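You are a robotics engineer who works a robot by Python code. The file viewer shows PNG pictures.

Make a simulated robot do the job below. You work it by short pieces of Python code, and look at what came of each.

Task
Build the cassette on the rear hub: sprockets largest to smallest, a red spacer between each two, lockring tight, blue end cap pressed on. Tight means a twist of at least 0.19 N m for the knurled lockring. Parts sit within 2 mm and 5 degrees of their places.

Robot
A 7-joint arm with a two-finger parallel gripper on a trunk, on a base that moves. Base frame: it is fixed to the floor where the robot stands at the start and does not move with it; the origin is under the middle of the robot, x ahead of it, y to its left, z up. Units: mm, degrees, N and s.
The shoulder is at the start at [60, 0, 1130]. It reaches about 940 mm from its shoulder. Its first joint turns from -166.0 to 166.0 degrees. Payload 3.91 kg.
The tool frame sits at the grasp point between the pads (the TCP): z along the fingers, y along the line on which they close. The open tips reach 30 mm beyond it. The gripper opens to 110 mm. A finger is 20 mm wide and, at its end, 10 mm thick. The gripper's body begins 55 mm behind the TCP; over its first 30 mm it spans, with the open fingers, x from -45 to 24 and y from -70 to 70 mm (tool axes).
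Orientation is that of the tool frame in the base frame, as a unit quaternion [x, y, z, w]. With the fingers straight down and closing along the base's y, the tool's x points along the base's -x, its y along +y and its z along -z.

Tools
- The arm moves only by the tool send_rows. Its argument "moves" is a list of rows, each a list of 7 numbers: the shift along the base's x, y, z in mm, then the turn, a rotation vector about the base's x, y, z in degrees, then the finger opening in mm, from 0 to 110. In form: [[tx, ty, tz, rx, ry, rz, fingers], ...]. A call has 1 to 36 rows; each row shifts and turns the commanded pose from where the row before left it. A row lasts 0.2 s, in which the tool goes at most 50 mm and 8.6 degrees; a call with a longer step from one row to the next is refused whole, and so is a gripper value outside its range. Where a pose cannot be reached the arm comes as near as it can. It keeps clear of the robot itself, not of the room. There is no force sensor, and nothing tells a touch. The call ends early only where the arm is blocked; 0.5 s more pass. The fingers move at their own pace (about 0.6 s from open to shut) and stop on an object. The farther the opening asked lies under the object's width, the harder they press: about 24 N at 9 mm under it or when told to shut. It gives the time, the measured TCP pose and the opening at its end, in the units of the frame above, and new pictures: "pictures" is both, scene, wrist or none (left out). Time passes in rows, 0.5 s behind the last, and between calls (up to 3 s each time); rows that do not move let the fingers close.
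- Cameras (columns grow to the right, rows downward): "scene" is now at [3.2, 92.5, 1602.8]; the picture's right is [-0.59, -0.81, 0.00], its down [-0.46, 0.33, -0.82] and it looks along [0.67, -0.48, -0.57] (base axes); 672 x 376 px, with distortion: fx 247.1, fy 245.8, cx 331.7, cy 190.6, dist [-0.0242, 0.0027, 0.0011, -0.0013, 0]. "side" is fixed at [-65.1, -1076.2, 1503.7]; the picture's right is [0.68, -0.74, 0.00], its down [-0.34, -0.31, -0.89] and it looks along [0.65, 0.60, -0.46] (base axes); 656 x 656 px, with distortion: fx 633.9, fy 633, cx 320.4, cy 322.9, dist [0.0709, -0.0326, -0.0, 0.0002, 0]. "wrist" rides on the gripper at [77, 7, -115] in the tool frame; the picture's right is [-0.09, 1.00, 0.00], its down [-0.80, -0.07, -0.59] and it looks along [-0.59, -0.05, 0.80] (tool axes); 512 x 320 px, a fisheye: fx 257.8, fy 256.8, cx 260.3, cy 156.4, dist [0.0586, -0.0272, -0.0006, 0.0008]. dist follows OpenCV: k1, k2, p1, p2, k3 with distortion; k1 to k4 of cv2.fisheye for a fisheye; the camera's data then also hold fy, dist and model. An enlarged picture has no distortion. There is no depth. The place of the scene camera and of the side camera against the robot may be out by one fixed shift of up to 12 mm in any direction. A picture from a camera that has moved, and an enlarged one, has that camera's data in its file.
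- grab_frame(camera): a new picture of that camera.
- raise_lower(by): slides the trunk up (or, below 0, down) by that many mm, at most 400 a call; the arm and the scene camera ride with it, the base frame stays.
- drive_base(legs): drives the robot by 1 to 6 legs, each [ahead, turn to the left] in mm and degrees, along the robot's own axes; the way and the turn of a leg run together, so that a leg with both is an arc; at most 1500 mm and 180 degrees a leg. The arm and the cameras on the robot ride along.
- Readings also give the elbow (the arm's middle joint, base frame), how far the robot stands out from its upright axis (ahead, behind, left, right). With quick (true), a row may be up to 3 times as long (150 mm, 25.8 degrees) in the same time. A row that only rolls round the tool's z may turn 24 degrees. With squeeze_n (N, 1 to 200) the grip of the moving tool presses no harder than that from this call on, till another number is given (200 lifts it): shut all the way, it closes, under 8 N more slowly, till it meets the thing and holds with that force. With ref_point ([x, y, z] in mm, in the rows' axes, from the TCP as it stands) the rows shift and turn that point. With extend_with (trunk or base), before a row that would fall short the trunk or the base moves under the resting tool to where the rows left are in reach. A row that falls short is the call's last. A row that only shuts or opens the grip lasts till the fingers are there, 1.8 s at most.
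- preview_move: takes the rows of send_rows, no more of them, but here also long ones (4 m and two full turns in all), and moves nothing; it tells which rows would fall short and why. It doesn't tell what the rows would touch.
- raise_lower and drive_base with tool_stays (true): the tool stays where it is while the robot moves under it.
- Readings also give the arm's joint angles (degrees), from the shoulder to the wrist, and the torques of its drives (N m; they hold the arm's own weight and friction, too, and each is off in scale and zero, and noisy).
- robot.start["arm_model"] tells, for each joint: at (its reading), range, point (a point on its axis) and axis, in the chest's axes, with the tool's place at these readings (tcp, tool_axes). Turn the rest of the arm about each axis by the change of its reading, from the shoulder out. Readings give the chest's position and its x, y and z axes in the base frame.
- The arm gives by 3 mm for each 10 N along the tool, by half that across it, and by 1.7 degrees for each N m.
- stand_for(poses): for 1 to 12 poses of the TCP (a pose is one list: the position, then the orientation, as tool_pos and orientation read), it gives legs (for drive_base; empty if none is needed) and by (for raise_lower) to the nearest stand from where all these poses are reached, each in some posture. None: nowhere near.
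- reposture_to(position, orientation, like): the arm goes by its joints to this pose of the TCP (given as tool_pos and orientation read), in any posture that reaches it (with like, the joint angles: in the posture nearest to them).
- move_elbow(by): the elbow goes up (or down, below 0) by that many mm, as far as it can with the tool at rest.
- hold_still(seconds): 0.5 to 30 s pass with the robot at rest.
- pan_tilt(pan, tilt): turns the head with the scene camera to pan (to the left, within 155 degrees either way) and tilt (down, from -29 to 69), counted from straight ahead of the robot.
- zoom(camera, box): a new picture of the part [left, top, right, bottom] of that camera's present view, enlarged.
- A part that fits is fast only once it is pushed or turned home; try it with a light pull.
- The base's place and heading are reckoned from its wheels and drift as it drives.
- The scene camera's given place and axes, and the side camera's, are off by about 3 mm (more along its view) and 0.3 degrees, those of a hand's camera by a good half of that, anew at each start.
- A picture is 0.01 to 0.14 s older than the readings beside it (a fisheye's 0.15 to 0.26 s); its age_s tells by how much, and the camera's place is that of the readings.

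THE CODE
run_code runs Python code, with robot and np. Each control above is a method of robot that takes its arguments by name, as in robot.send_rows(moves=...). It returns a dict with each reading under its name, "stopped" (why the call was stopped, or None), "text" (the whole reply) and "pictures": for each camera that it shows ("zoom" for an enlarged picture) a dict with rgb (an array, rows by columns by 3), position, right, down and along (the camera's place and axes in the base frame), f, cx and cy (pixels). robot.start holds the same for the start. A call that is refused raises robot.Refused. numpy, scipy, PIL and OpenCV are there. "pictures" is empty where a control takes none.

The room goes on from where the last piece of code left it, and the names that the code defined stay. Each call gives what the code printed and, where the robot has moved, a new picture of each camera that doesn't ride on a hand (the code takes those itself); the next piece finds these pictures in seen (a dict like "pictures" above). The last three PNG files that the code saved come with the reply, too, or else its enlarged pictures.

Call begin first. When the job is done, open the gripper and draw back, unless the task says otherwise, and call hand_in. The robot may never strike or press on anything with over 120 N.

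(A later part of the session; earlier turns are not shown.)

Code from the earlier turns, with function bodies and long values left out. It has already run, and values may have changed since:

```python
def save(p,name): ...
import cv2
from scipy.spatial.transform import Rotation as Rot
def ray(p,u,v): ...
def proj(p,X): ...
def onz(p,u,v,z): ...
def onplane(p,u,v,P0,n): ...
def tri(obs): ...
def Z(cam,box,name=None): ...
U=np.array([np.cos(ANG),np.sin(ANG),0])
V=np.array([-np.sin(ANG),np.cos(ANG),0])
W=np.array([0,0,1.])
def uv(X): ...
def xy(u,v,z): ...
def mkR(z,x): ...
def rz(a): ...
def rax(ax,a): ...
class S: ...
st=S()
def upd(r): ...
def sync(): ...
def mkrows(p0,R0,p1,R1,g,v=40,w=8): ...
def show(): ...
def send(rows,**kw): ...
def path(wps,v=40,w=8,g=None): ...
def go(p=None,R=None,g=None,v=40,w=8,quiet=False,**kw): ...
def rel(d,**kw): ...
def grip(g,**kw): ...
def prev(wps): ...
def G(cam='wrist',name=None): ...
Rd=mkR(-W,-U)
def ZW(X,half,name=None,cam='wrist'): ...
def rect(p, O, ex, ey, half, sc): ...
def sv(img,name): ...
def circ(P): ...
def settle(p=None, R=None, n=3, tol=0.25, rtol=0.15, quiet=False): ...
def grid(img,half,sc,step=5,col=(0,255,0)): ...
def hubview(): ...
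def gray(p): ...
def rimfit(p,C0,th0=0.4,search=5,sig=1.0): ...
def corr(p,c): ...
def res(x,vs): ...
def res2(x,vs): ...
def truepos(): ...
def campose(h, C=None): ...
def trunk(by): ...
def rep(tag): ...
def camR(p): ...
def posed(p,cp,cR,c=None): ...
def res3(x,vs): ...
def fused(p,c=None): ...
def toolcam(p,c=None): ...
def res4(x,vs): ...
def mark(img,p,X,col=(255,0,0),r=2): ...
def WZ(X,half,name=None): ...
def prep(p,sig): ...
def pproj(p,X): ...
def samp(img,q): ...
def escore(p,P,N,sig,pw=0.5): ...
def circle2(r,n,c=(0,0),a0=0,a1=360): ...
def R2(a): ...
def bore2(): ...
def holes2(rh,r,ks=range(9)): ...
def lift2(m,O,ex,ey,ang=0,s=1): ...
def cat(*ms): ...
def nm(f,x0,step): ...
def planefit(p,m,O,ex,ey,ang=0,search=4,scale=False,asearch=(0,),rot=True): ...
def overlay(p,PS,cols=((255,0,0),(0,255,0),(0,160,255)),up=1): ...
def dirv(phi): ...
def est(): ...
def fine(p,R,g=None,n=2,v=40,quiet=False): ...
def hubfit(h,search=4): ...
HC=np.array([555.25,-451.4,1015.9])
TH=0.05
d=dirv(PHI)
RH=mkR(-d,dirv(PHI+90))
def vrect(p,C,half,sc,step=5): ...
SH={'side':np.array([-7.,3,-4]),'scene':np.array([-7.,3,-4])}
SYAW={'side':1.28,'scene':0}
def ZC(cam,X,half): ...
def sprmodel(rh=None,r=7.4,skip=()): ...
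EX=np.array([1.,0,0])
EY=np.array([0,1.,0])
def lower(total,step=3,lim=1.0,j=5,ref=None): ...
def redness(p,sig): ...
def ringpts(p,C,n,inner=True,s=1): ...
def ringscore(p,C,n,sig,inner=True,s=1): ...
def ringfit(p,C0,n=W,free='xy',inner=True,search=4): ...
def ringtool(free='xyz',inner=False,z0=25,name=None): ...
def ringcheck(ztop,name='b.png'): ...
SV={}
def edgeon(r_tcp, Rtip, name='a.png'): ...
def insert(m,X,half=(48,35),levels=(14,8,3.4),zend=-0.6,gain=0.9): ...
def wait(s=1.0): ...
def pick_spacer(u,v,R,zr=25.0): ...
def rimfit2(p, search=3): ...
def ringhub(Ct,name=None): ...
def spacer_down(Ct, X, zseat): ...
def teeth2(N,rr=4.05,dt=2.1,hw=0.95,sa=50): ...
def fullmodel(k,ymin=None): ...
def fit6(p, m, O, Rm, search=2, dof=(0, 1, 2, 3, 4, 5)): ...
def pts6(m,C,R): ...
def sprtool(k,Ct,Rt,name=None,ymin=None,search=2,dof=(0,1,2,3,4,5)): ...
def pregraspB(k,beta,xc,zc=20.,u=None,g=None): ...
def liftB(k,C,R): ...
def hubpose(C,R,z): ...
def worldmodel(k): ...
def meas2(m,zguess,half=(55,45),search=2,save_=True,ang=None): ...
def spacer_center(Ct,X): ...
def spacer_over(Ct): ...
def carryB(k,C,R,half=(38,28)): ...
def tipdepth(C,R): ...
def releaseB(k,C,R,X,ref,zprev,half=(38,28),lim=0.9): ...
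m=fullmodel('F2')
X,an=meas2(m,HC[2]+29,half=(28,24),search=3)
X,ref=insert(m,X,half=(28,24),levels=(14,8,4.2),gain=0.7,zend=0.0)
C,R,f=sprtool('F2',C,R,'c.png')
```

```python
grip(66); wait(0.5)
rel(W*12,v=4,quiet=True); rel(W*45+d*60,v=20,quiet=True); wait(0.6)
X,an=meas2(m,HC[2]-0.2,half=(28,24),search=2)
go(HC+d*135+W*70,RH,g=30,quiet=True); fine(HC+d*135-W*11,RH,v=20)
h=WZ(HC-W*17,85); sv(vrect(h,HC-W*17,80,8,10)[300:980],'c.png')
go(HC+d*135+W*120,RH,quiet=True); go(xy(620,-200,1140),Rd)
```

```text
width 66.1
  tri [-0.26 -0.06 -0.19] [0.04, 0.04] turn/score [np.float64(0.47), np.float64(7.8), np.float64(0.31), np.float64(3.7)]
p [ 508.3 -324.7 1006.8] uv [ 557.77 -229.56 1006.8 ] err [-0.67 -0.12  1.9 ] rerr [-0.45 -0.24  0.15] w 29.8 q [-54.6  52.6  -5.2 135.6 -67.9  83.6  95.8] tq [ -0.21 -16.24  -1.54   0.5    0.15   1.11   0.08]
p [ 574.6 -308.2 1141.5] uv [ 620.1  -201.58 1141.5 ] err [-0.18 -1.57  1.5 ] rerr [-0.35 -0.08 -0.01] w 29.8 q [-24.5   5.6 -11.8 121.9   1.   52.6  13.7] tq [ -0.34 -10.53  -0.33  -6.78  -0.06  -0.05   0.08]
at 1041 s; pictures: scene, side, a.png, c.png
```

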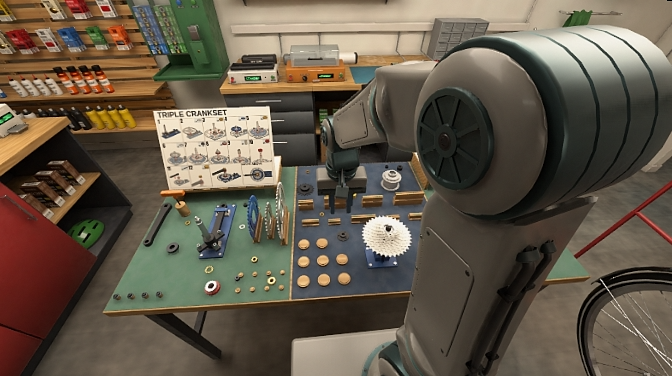

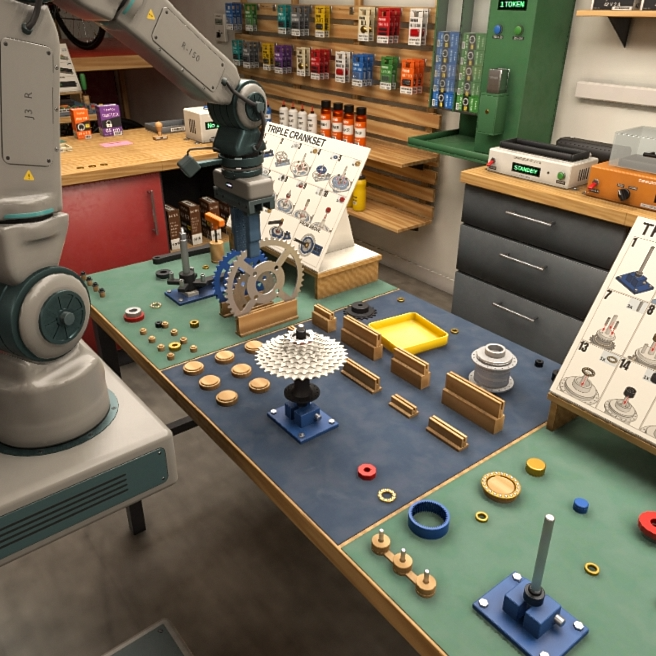

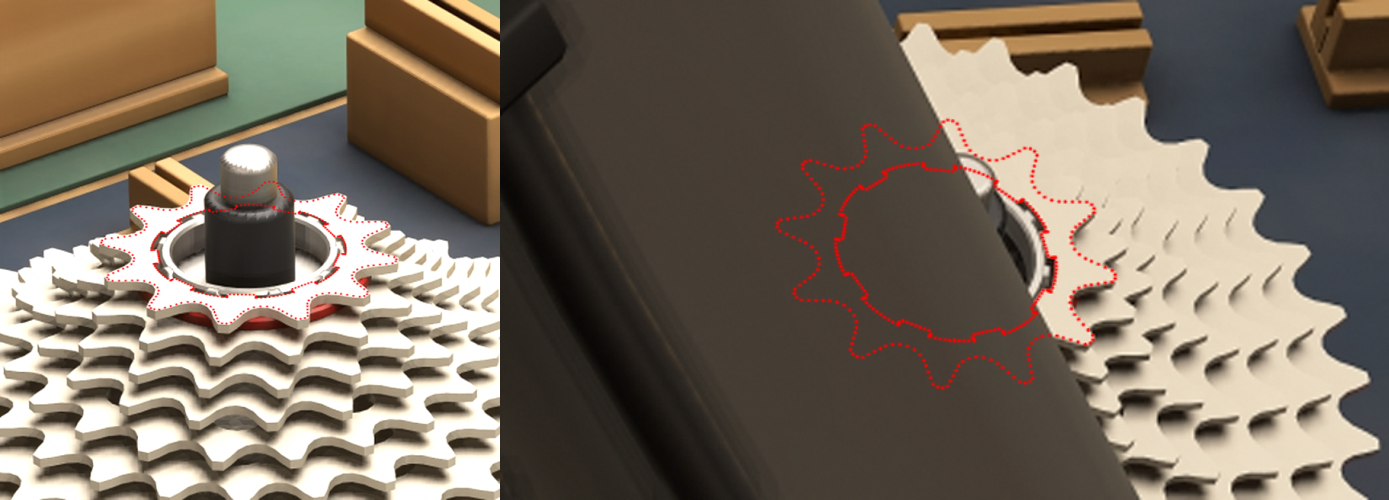

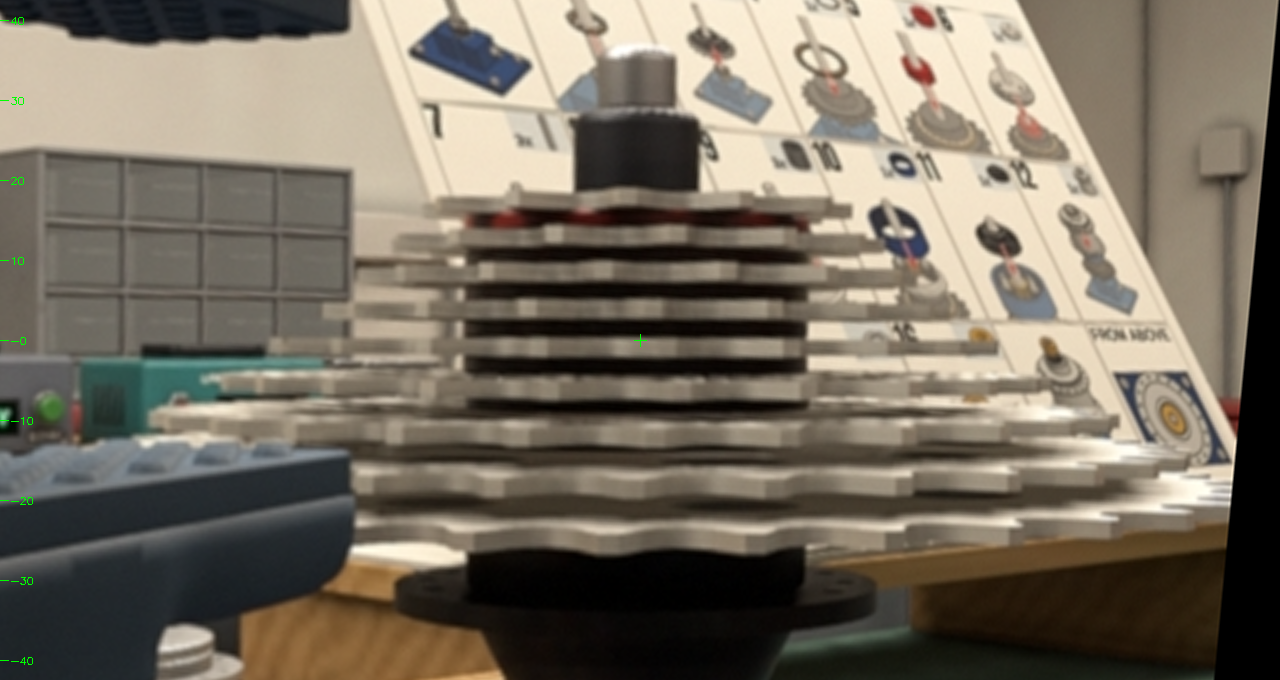

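```python
go(xy(570,-300,1200),Rd,g=70)
r=upd(robot.drive_base(legs=[[-150,0],[0,80],[420,0],[0,-81],[50,0]])); wait(1); sync(); print(r['text'])
```

```text
p [ 511.  -396.6 1201.2] uv [ 573.16 -299.84 1201.2 ] err [ 3.13 -0.4   1.2 ] rerr [-0.35 -0.08 -0.01] w 69.9 q [-17.6  -8.1 -17.9 125.4  -3.2  62.2   2.9] tq [-0.47 -5.46  0.41 -7.76 -0.09  0.14  0.13]
time: 1053.9
tool_pos: [537.5, 24.1, 1200.5]
orientation: [0.079, 0.997, -0.004, -0.001]
grip_width: 69.9
joint angles: [-17.6, -8.0, -17.8, 125.3, -3.2, 62.3, 3.0]
joint torques: [-0.02, -5.89, 0.17, -7.53, 0.04, 0.07, 0.06]
elbow: [209.1, 60.5, 1532.6]
trunk travel left (down, up): [-599.0, 11.0]
robot x, y, heading: [167.4, 85.8, -7.7]
stands out: [421.0, 259.0, 258.0, 258.0]
chest position: [167.0, 86.1, 1155.0]
chest axes: [[0.9916, -0.1293, -0.0006], [0.1293, 0.9916, -0.0001], [0.0006, 0.0, 1.0]]
head pan, tilt: [-5.1, 45.0]
at 1055 s; pictures: scene, side
```

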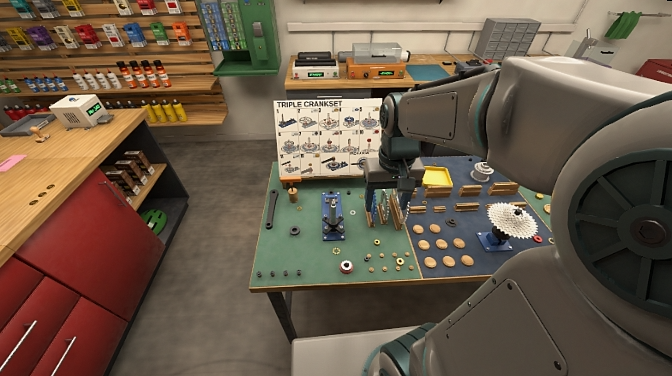

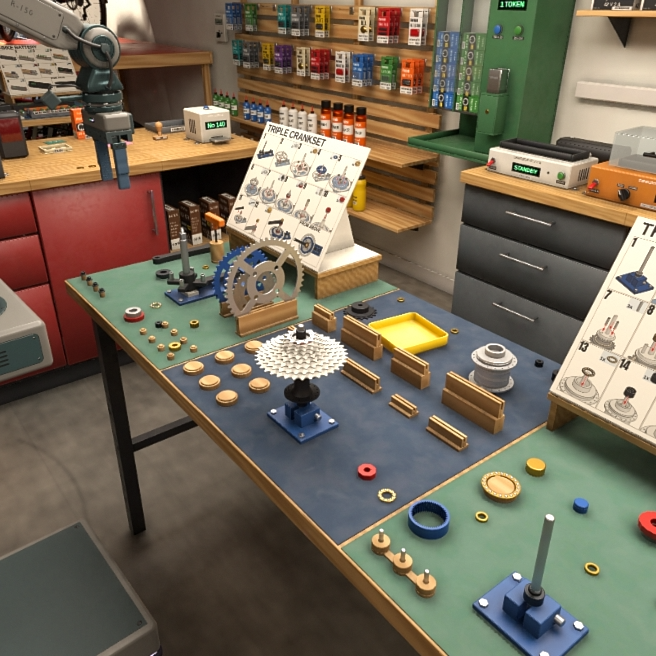

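```python
LR=xy(700,380,863)
fine(xy(700,380,1130),Rd)
w=fused(G('wrist')); sv(grid(rect(w,xy(720,350,855),-V,U,160,2.5),160,2.5,20),'a.png')
l1=WZ(LR,30); sv(grid(rect(l1,LR,-V,U,35,10),35,10),'b.png')
```

```text
p [ 756.7  251.  1131.3] uv [ 700.29  381.03 1131.3 ] err [0.47 0.96 1.3 ] rerr [-0.25 -0.21 -0.35] w 69.9 q [-30.1  31.2  -6.6  85.8   3.5  63.3  26. ] tq [ -0.25 -18.81  -0.61  -7.72   0.06  -0.03   0.1 ]
at 1060 s; pictures: scene, side, a.png, b.png
```

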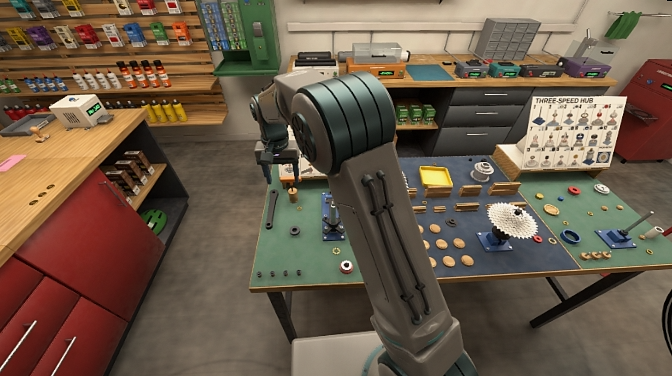

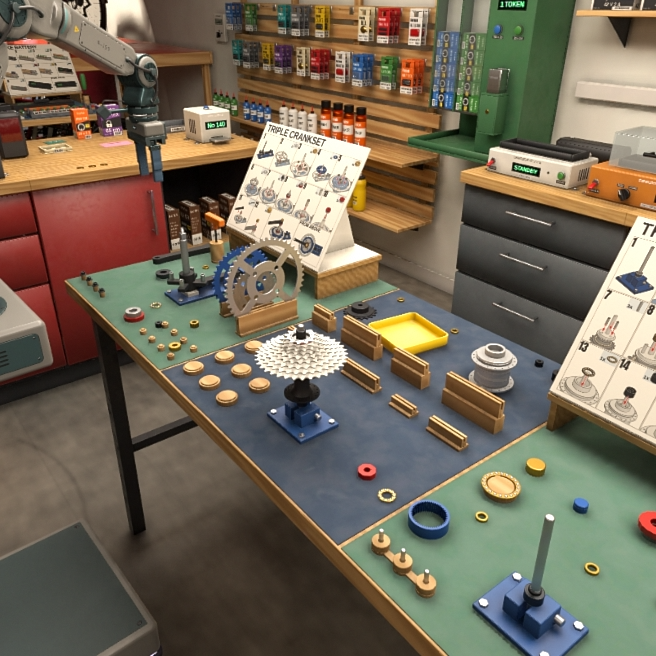

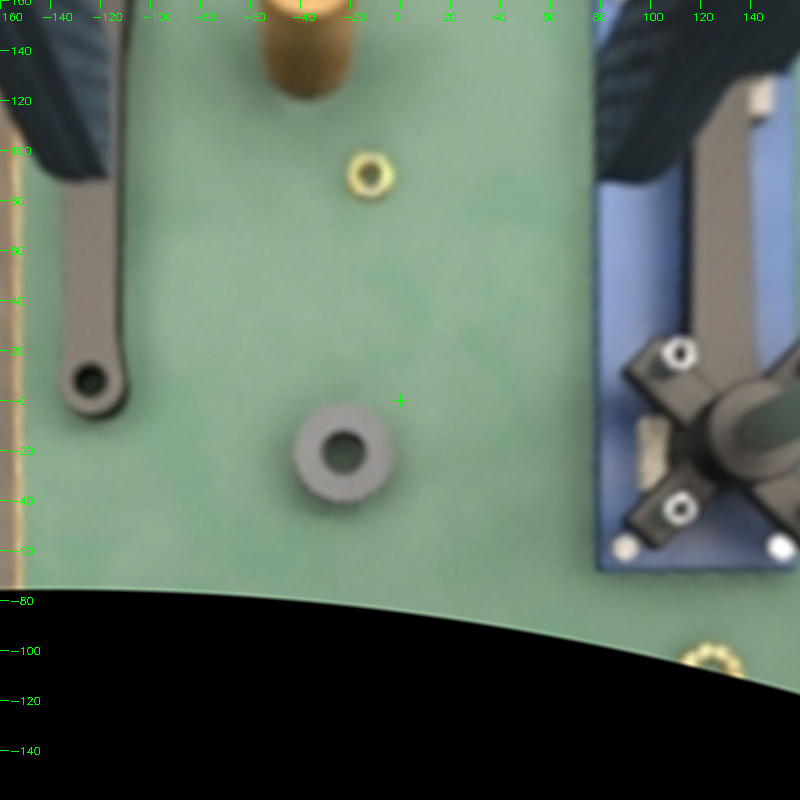

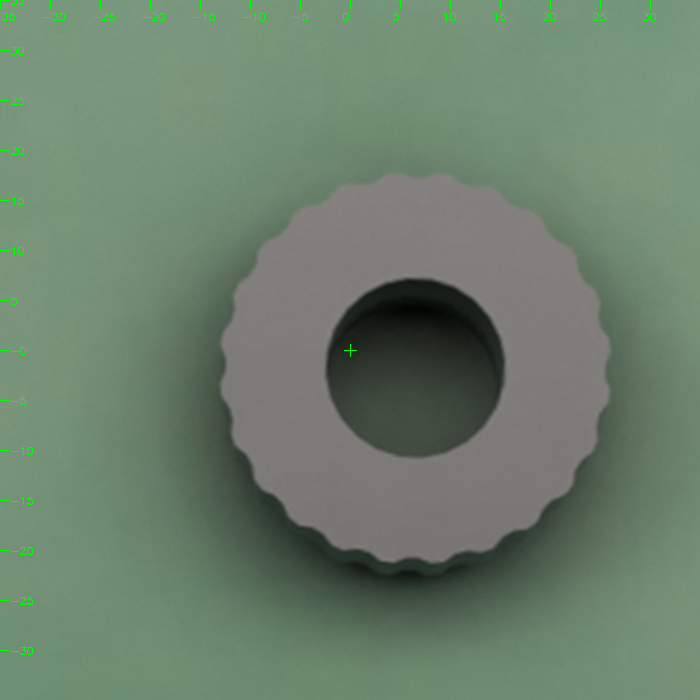

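```python
LR=xy(698.3,373.5,863)
fine(LR+W*70,Rd,g=70); l2=WZ(LR,50)
fine(LR-U*70+W*50,rax(V,-35)*Rd,quiet=True); l3=WZ(LR,45); show()
def knurl2(R=19.55,dr=0.55,n=28):
    a=np.radians(np.arange(0,360,360/n/6)); r=R-dr/2+dr/2*np.cos(n*a); dr_=-dr/2*n*np.sin(n*a)
    P=np.stack([r*np.cos(a),r*np.sin(a)],1); T=np.stack([dr_*np.cos(a)-r*np.sin(a),dr_*np.sin(a)+r*np.cos(a)],1)
    return P,T/np.linalg.norm(T,axis=1,keepdims=True)
mL=cat(knurl2(),circle2(9,90))
ob=[];ims=[]
for p in (l1,l2,l3):
    O,a,s,f=planefit(p,mL,LR,EX,EY,search=4,scale=True,asearch=(0,3.2,6.4,9.6)); print(uv(O),a,s,f); ob.append((p,*pproj(p,O[None])[0])); ims.append(overlay(p,[lift2(mL,O,EX,EY,a,s)[0]]))
X,e=tri(ob); print(uv(X),e)
sv(np.hstack(ims[1:]),'a.png'); sv(vrect(l3,X,25,14,2),'b.png')
```

```text
p [754.8 242.2 932.1] uv [699.98 372.04 932.1 ] err [ 1.4  -1.74 -0.9 ] rerr [ 0.22 -0.13  0.1 ] w 69.9 q [-27.7  47.   -4.2  94.2   5.2  38.8  23.5] tq [ -0.06 -21.57  -0.71  -5.76   0.03   0.03   0.09]
p [683.4 255.5 913.3] uv [627.35 372.48 913.3 ] err [-1.11 -0.83  0.3 ] rerr [0.09 0.41 0.11] w 69.9 q [-66.1  47.6 -33.6 125.3   8.  -11.8  41.6] tq [ -0.03 -17.    -4.26  -2.9    0.13  -0.45   0.12]
[698.18 373.46 863.  ] 7.0425373611682165 0.9976207601914108 6.568943023681641
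[697.56 371.64 863.  ] -1.4855600598393948 1.000285900331137 5.750998497009277
[697.97 370.46 863.  ] 3.495472436085095 1.0050644361439232 7.134689807891846
[697.94 371.85 862.89] [1.62, 0.37, 1.4]
at 1069 s; pictures: scene, side, a.png, b.png
```

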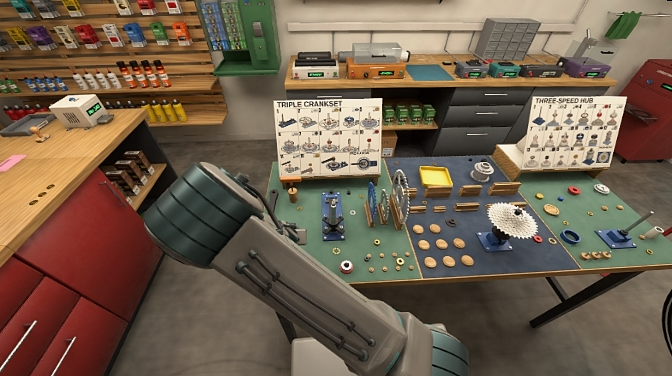

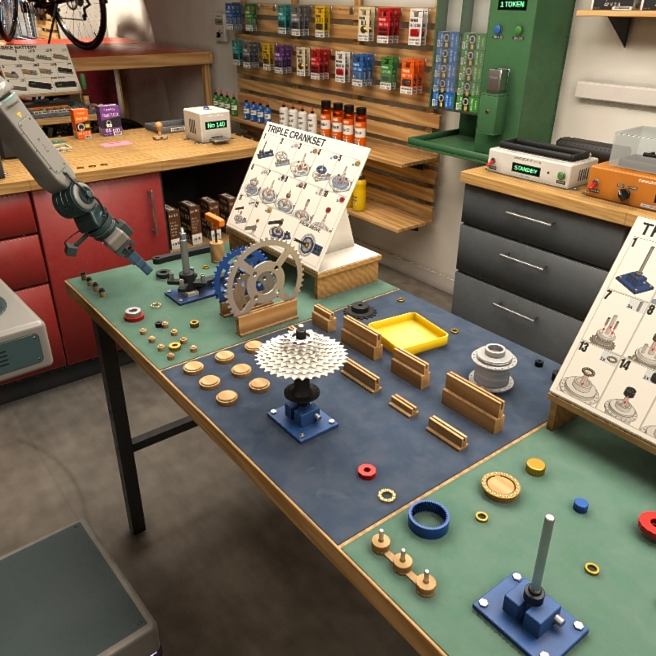

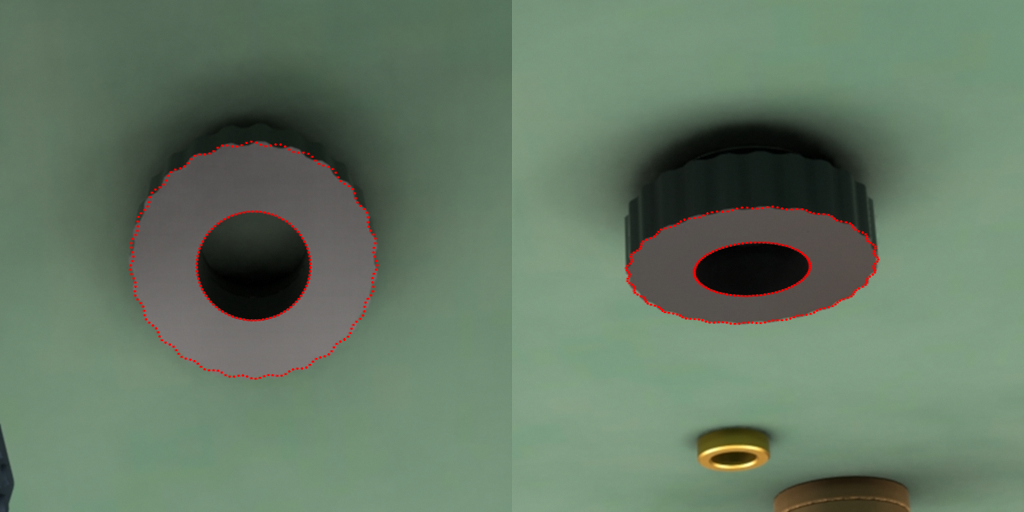

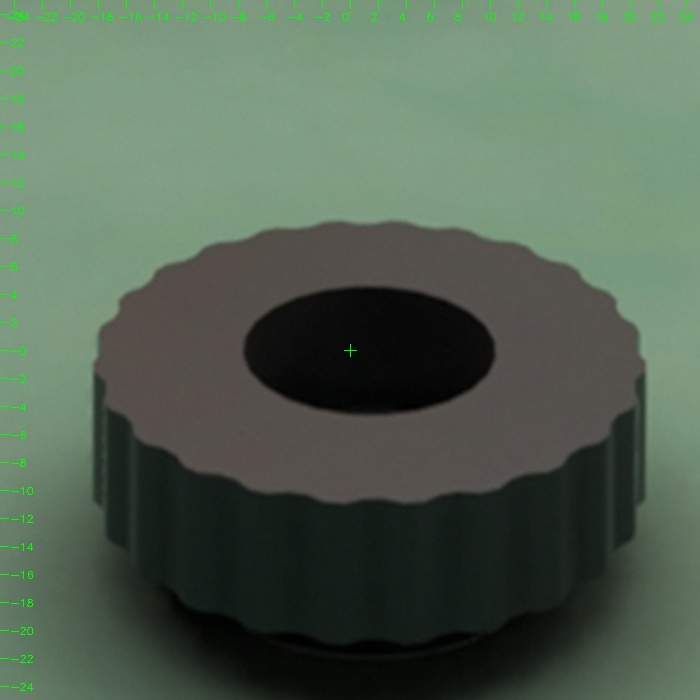

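```python
def locktool(z0,name=None,search=3,tilt=False):
    p=toolcam(Z('wrist',[190,35,330,175]))
    O,a,s,f=planefit(p,mL,[0,-0.4,z0],[1,0,0],[0,-1,0],search=search,scale=True,asearch=(0,3.2,6.4,9.6))
    o=p['position']; C=o+(O-o)/s; R=Rot.from_matrix(np.array([[1,0,0],[0,-1,0],[0,0,-1.]]).T)*rz(a)
    if tilt:
        C,R2_,f=fit6(p,mL,C,R,search=0); print('  tilt',np.degrees((R.inv()*R2_).as_rotvec())); R=R2_
    print('  lockring in tool',C,'angle',round(a%(360/28),2),round(f,2))
    if name: sv(overlay(p,[pts6(mL,C,R)],up=1.5),name)
    return C,R,a
go(LR-U*40+W*80,rax(V,-20)*Rd,quiet=True)
LR=xy(697.8,371.7,863)
fine(LR+W*40,Rd,g=56,v=15,quiet=True)
C,R,a=locktool(40)
tg=np.array([0,-0.4,22.5])
rel(st.cR.apply((C-tg)*[.8,.8,1]),v=4,quiet=True); wait(0.6)
for i in range(3):
    C,R,a=locktool(22.5,'a.png'); e=C-tg
    if np.abs(e).max()<0.7: break
    rel(st.cR.apply(e*.7),quiet=True); wait(0.6)
grip(43); grip(0); wait(0.5); show()
rel(W*5,v=2,quiet=True); rel(W*60,v=15,quiet=True); wait(0.5)
CL,RL,a=locktool(22.5,'b.png',tilt=True); print(st.w)
```

```text
lockring in tool [ 0.07  0.38 40.09] angle 5.07 6.09
  lockring in tool [ 0.71 -1.19 21.02] angle 6.01 5.39
  lockring in tool [-0.23 -0.17 22.25] angle 5.64 5.58
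width 43.0
width 37.8
p [753.4 242.7 886.8] uv [698.51 372.28 886.8 ] err [1.33 0.28 0.36] rerr [-0.08  0.35  0.1 ] w 37.8 q [-27.   52.2  -3.1  93.5   4.5  34.7  24.1] tq [  0.06 -22.43  -0.56  -5.36   0.02   0.04   0.09]
  tilt [-0.39  1.07 -2.23]
  lockring in tool [ 0.47 -0.47 22.22] angle 10.1 5.45
37.8
at 1080 s; pictures: scene, side, a.png, b.png
```

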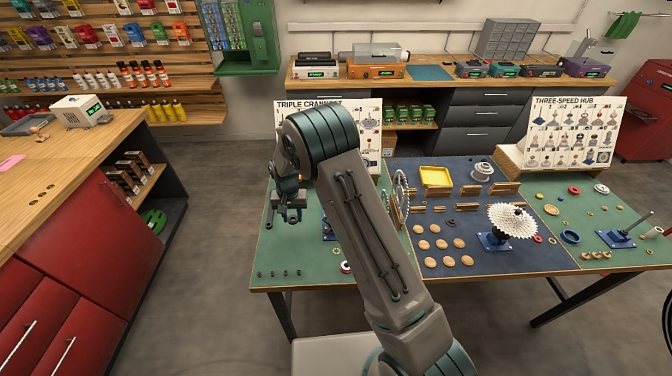

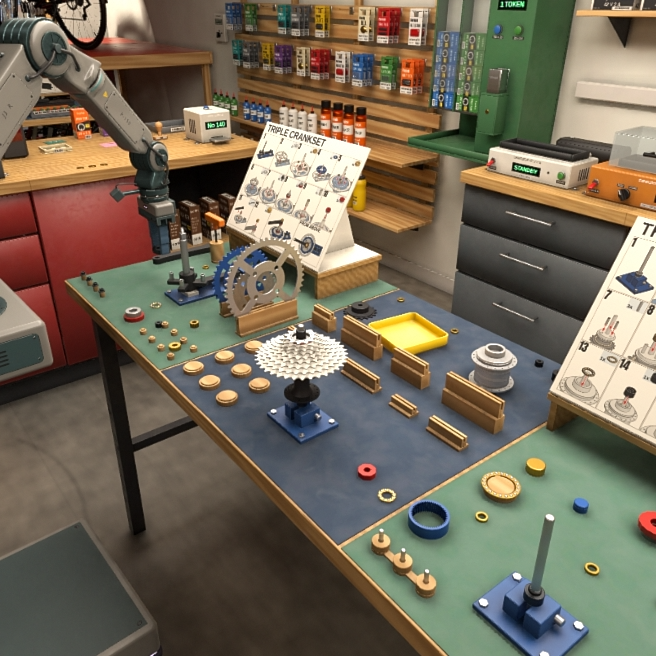

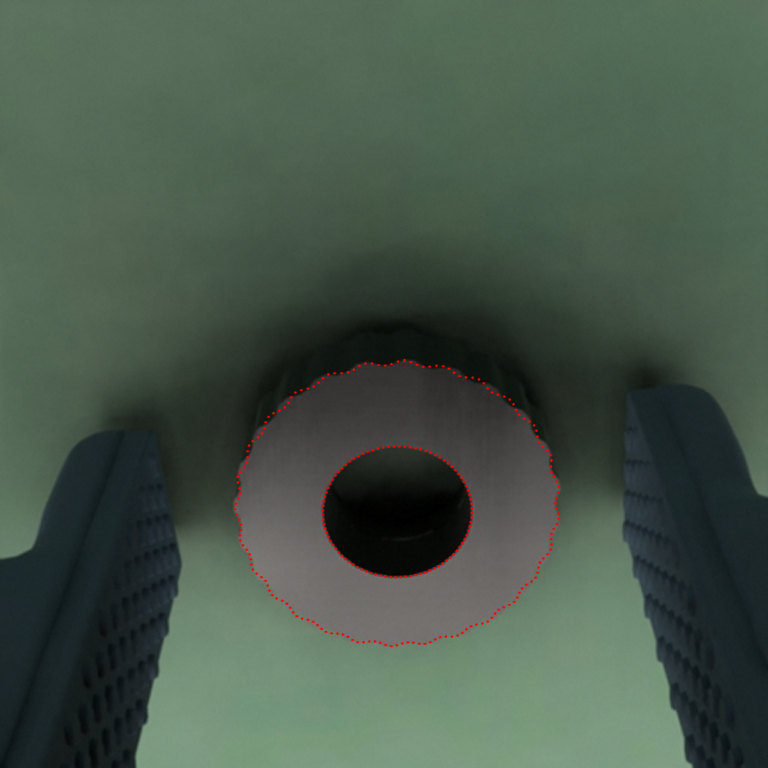

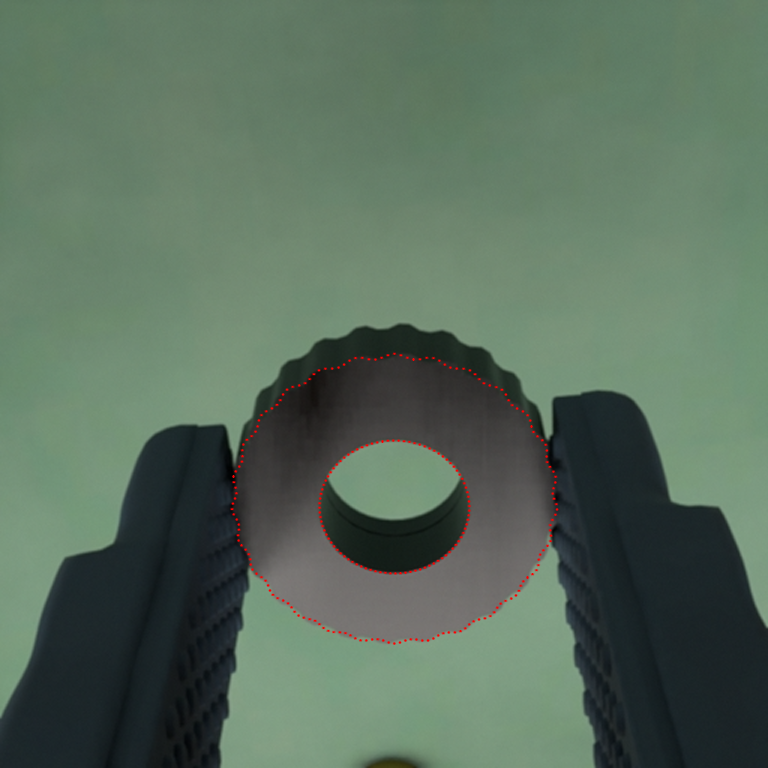

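```python
go(st.cp*[1,1,0]+W*1180,quiet=True); go(xy(530,130,1200),Rd)
r=upd(robot.drive_base(legs=[[-100,0],[0,-90],[510,0],[0,88],[115,0]])); wait(1); sync(); print(r['text'],uv([*r['robot x, y, heading'][:2],0]))
CL,RL,a=locktool(22.5,'b.png',tilt=True)
```

```text
p [ 546.8   33.9 1201.8] uv [ 532.15  130.19 1201.8 ] err [ 2.16 -0.19  1.8 ] rerr [0.02 0.23 0.1 ] w 37.8 q [-13.8  -6.4 -13.1 124.1  -1.7  62.4   4.3] tq [-0.57 -6.48  0.33 -7.79 -0.04  0.11  0.12]
time: 1096.5
tool_pos: [487.8, -466.4, 1201.1]
orientation: [0.088, 0.996, -0.001, -0.003]
grip_width: 37.8
joint angles: [-13.9, -6.3, -13.1, 124.0, -1.7, 62.4, 4.4]
joint torques: [-0.03, -6.91, 0.01, -7.91, 0.08, 0.16, 0.04]
elbow: [164.6, -435.3, 1536.9]
trunk travel left (down, up): [-599.0, 11.0]
robot x, y, heading: [106.4, -413.2, -7.3]
stands out: [430.0, 256.0, 258.0, 258.0]
chest position: [110.1, -416.2, 1154.1]
chest axes: [[0.9917, -0.1286, -0.0006], [0.1286, 0.9917, -0.0001], [0.0006, 0.0, 1.0]]
head pan, tilt: [-5.1, 45.0] [ 177.89 -387.83    0.  ]
  tilt [-0.49  0.57  0.54]
  lockring in tool [ 0.91 -0.47 21.42] angle 9.38 6.38
at 1097 s; pictures: scene, side, b.png
```

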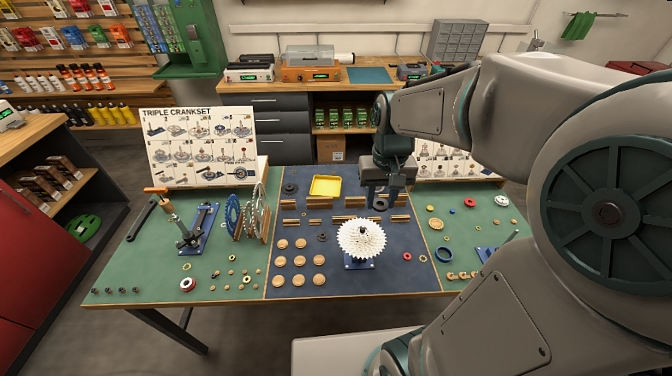

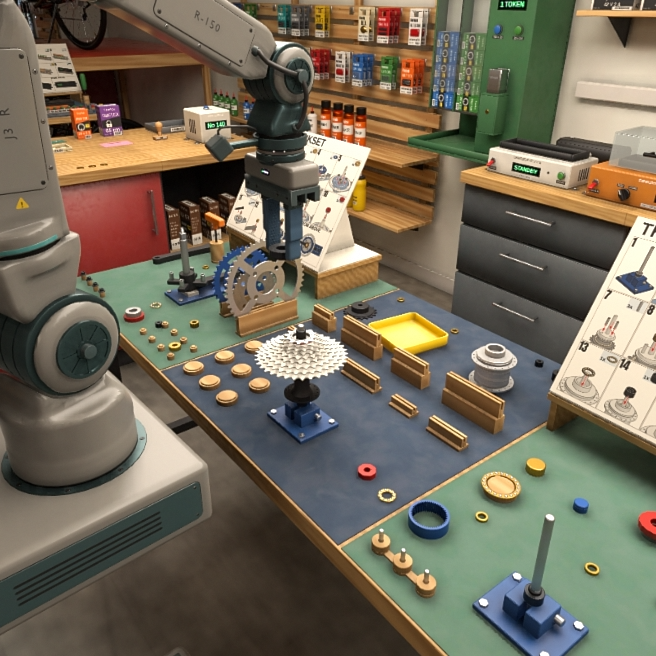

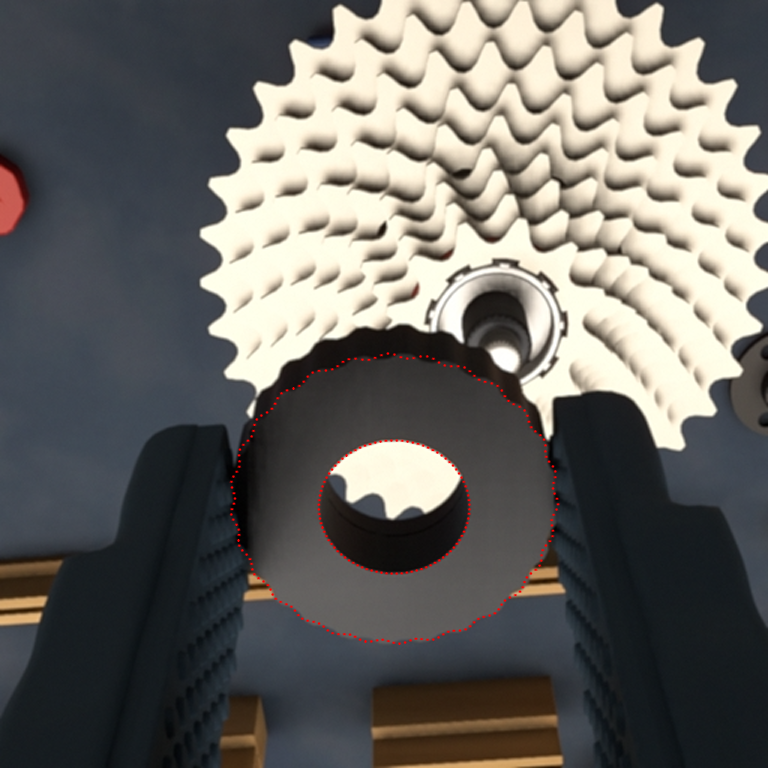

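```python
mTop=cat(bore2(),circle2(14.3,60),teeth2(12))
ob=[]; ims=[]; O=HC-W*0.2; ths=[]
for yaw,tilt,du,dz in [(0,0,40,100),(0,0,35,75),(90,0,35,75),(90,15,55,70),(-60,0,35,75)]:
    Y=rz(yaw); fine(np.array([O[0],O[1],HC[2]])+Y.apply(U*du)+W*dz,Y*rax(V,tilt)*Rd,quiet=True)
    h=WZ(O,52); O,a,s,f=planefit(h,mTop,O,EX,EY,ang=TH+20,search=7 if not ob else 3,scale=True,asearch=(-2,0,2)); print(O,round(a-20,2),round(s,3),round(f,1),st.q)
    ob.append((h,*pproj(h,O[None])[0])); ims.append(cv2.resize(overlay(h,[lift2(mTop,O,EX,EY,a,s)[0]]),(300,300),interpolation=cv2.INTER_AREA)); ths.append(a-20)
X,e=tri(ob); print(X,e,HC); sv(np.hstack(ims),'a.png')
```

```text
[ 547.31 -446.05 1015.7 ] -1.6 1.022 3.7 [-13.3  15.1 -12.1 114.5   3.8  50.9   1.9]
[ 545.93 -446.07 1015.7 ] -0.35 1.012 3.9 [-13.7  15.6 -11.7 118.6   4.1  46.3   2.4]
[ 543.48 -444.44 1015.7 ] 4.79 0.992 3.5 [ -4.6  11.5   4.8 124.2  -1.1  44.4 -77.2]
[ 540.78 -446.71 1015.7 ] -1.34 0.998 4.4 [-16.4  15.1   3.6 121.3 -19.   51.2 -54.5]
[ 537.11 -446.71 1015.7 ] -1.22 0.965 3.9 [-17.2  12.4 -20.  123.6   6.1  44.8  56.3]
[ 541.89 -445.6  1027.74] [3.85, 1.6, 1.77, 1.14, 5.45] [ 555.25 -451.4  1015.9 ]
at 1118 s; pictures: scene, side, a.png
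```

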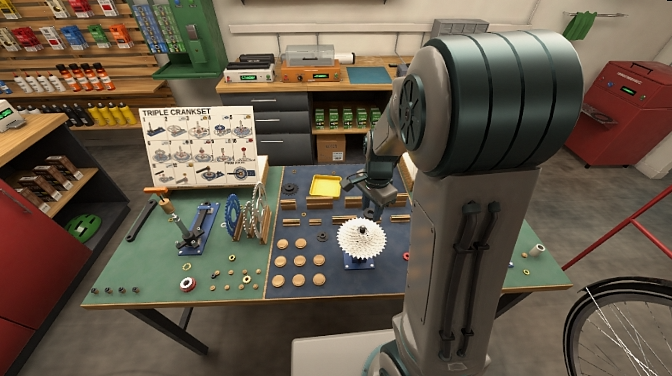

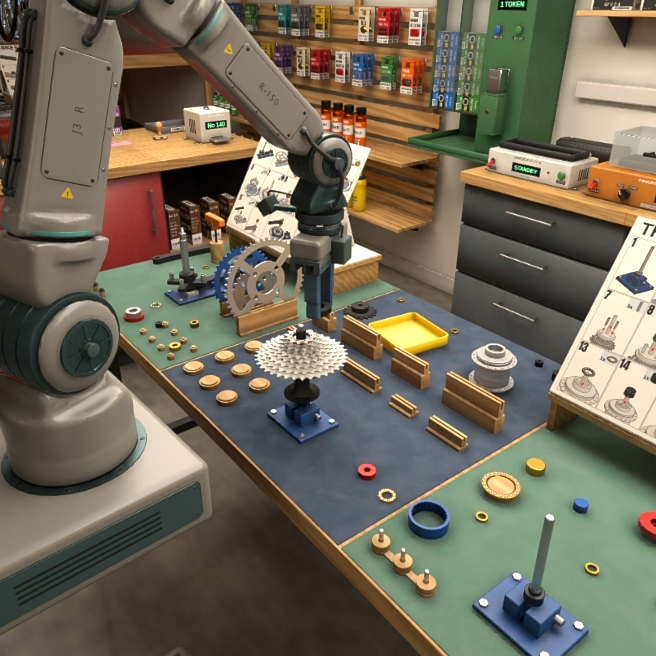

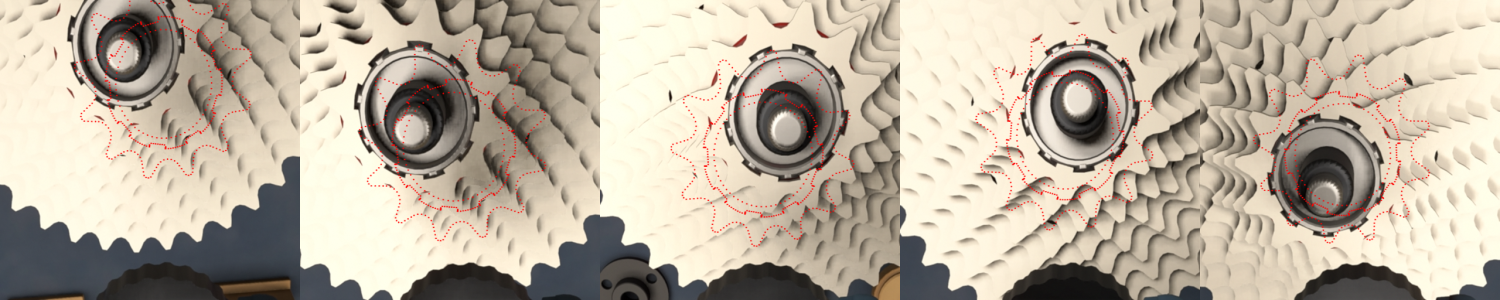

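```python
hv=[o_[0] for o_ in ob]; px=[(128,48),(116,108),(188,110),(183,103),(127,178)]
ob=[]; ims=[]; ths=[]
for h,q in zip(hv,px):
    O0=onz(h,q[0]*512/300,q[1]*512/300,HC[2]-0.2)
    O,a,s,f=planefit(h,cat(bore2(),circle2(14.3,60)),O0,EX,EY,ang=TH+20,search=2,scale=True,asearch=(-2,0,2)); print(O,round(a-20,2),round(s,3),round(f,1))
    ob.append((h,*pproj(h,O[None])[0])); ims.append(cv2.resize(overlay(h,[lift2(mTop,O,EX,EY,a,s)[0]]),(300,300),interpolation=cv2.INTER_AREA)); ths.append(a-20)
X,e=tri(ob); print(X,e,HC); sv(np.hstack(ims),'a.png')
```

```text
[ 534.35 -454.08 1015.7 ] -0.43 0.994 9.2
[ 534.59 -453.53 1015.7 ] -0.36 0.996 11.2
[ 534.71 -452.94 1015.7 ] -0.41 0.998 11.5
[ 534.59 -453.11 1015.7 ] -0.43 0.999 12.1
[ 533.91 -453.81 1015.7 ] -0.41 0.999 11.3
[ 534.36 -453.38 1017.29] [0.6, 0.03, 0.37, 0.51, 0.49] [ 555.25 -451.4  1015.9 ]
at 1118 s; pictures: a.png
```

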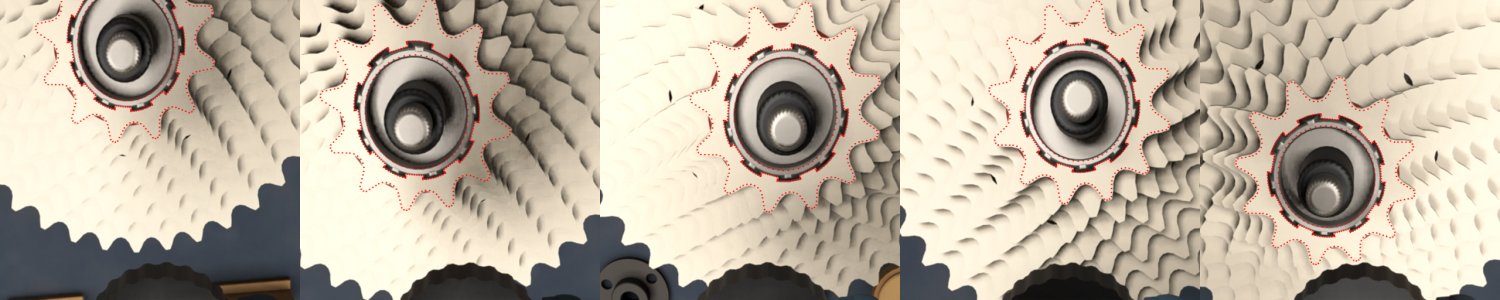

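```python
HCn=np.array([534.45,-453.45,1015.9]); SH['side']=SH['side']+(HCn-HC); SYAW['side']-=0.8; TH-=0.8; HC=HCn
z=ZC('side',HC,28); O,a,s,f=planefit(z,fullmodel('F2'),HC-W*0.2,EX,EY,ang=TH+20,search=2); print('side check',O-HC,a-TH-20,f)
CL=np.array([0.6,-0.45,21.9])
m36=teeth2(36)
def hubinwrist():
    p=fused(Z('wrist',[130,0,390,260]))
    O,a,s,f=planefit(p,m36,HC-W*34.5,EX,EY,ang=TH+20,search=2.5)
    return p,O+W*34.5,f,lift2(m36,O,EX,EY,a)[0]
def lockhub(name=None):
    p,O,f,P=hubinwrist(); C=p['cp']+p['cR'].apply(CL)
    z=ZC('side',C,25); Cs,a,s,fs=planefit(z,cat(circle2(19.3,120),circle2(9,60)),C-O+HC,EX,EY,search=2,rot=False)
    p2=dict(p); p2['position']=p['position']-(O-HC)
    X,e=tri([(p2,*pproj(p,C[None])[0]),(z,*pproj(z,Cs[None])[0])])
    print('  lock-hub: readings',C-HC,'wrist',C-O,'side',Cs-HC,'tri',X-HC,e,round(f,1),round(fs,1))
    if name: sv(np.hstack([overlay(p,[P]),cv2.resize(overlay(z,[lift2(cat(circle2(19.3,60),circle2(9,30)),Cs,EX,EY)[0]]),(512,512),interpolation=cv2.INTER_AREA)]),name)
    return C-O,X-HC
def lockpose(yaw,ztop): R=rz(yaw)*Rd; return HC+W*ztop-R.apply(CL),R
go(*lockpose(0,70),quiet=True); go(*lockpose(80,70),quiet=True); go(*lockpose(160,70))
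fine(*lockpose(160,40),v=15)
e=lockhub('a.png')
```

```text
side check [-0.31  0.03 -0.2 ] 0.16036577528203821 7.76966667175293
p [ 532.8 -451.6 1106.7] uv [ 604.35 -350.11 1106.7 ] err [-0.91  1.94 -1.1 ] rerr [-0.08  0.14  0.18] w 37.8 q [   2.     7.5    5.3  126.1   -1.1   46.7 -153.4] tq [  0.03 -11.31  -0.09  -6.36   0.04  -0.07   0.11]
p [ 533.8 -452.5 1076.9] uv [ 605.49 -350.82 1076.9 ] err [ 0.09  1.04 -0.9 ] rerr [-0.31 -0.27  0.07] w 37.8 q [  -1.8   10.5    1.2  128.2   -0.6   41.  -153.8] tq [  0.01 -11.48  -0.16  -6.04   0.01   0.01   0.1 ]
  lock-hub: readings [-0.84  0.15 40.19] wrist [-1.03  1.04 40.19] side [ 0.93  1.48 40.19] tri [-0.39  0.46 41.13] [0.32, 0.32] 9.1 3.8
at 1129 s; pictures: scene, side, a.png
```

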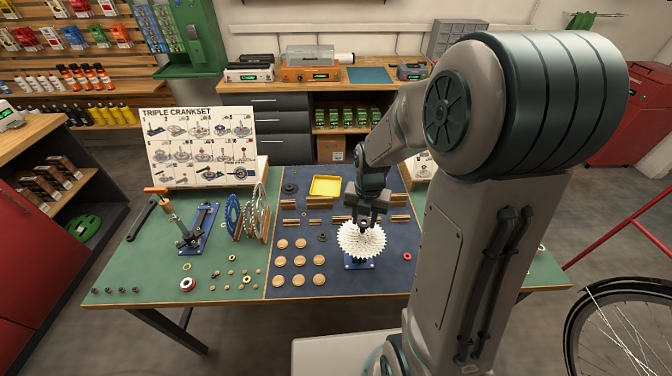

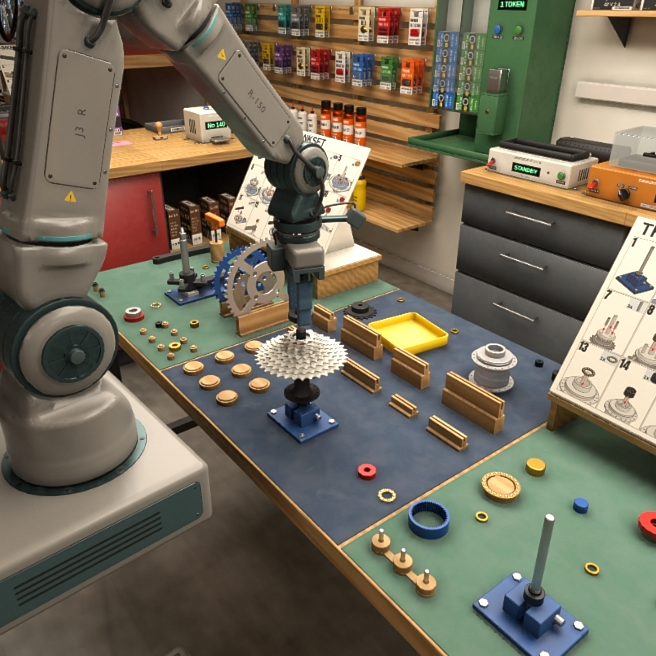

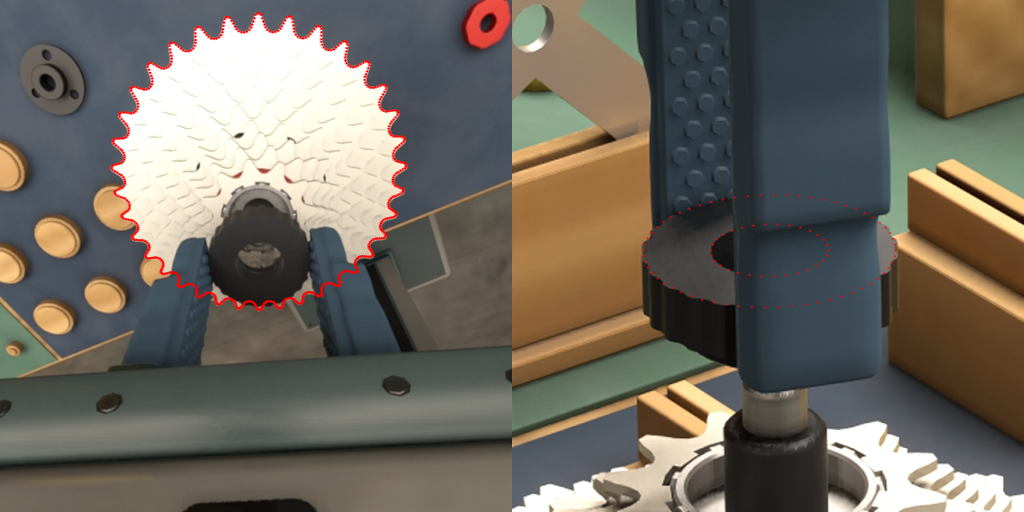

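```python
X=e[1]
for zl in (33,27,20,16):
    rel([-X[0]*.7,-X[1]*.7,zl-X[2]],v=2,quiet=True); wait(0.6); _,X=lockhub('a.png'); print(st.tq)
locktool(22,'b.png',tilt=True)
sv(ZC('side',HC+W*8,22)['rgb'],'c.png')
```

```text
lock-hub: readings [-0.22 -0.38 30.41] wrist [-1.35  0.11 30.41] side [ 1.63  1.36 30.41] tri [-0.51 -0.58 31.94] [0.22, 0.22] 9.5 3.7
[ -0.19 -11.52  -0.05  -5.97   0.02   0.03   0.09]
  lock-hub: readings [-0.82 -0.64 27.45] wrist [-1.83  0.49 27.45] side [-0.4   0.65 27.45] tri [-1.32 -0.01 28.13] [0.31, 0.31] 8.8 3.7
[ -0.12 -11.68  -0.14  -5.86  -0.01  -0.01   0.08]
  lock-hub: readings [ 0.4  -0.43 19.19] wrist [-0.08  0.47 19.19] side [ 1.7   0.71 19.19] tri [ 0.54 -0.12 20.05] [0.35, 0.35] 8.8 3.7
[ -0.29 -11.95   0.    -5.85   0.     0.     0.1 ]
  lock-hub: readings [ 0.74 -0.24 15.46] wrist [-0.35  0.66 15.46] side [ 1.47  1.13 15.46] tri [ 0.24  0.13 16.37] [0.27, 0.27] 8.7 3.7
[ -0.07 -12.24  -0.15  -5.71  -0.03   0.     0.1 ]
  tilt [0.05 0.01 1.17]
  lockring in tool [ 1.09 -0.37 21.08] angle 10.45 4.47
at 1136 s; pictures: scene, side, a.png, b.png, c.png
```

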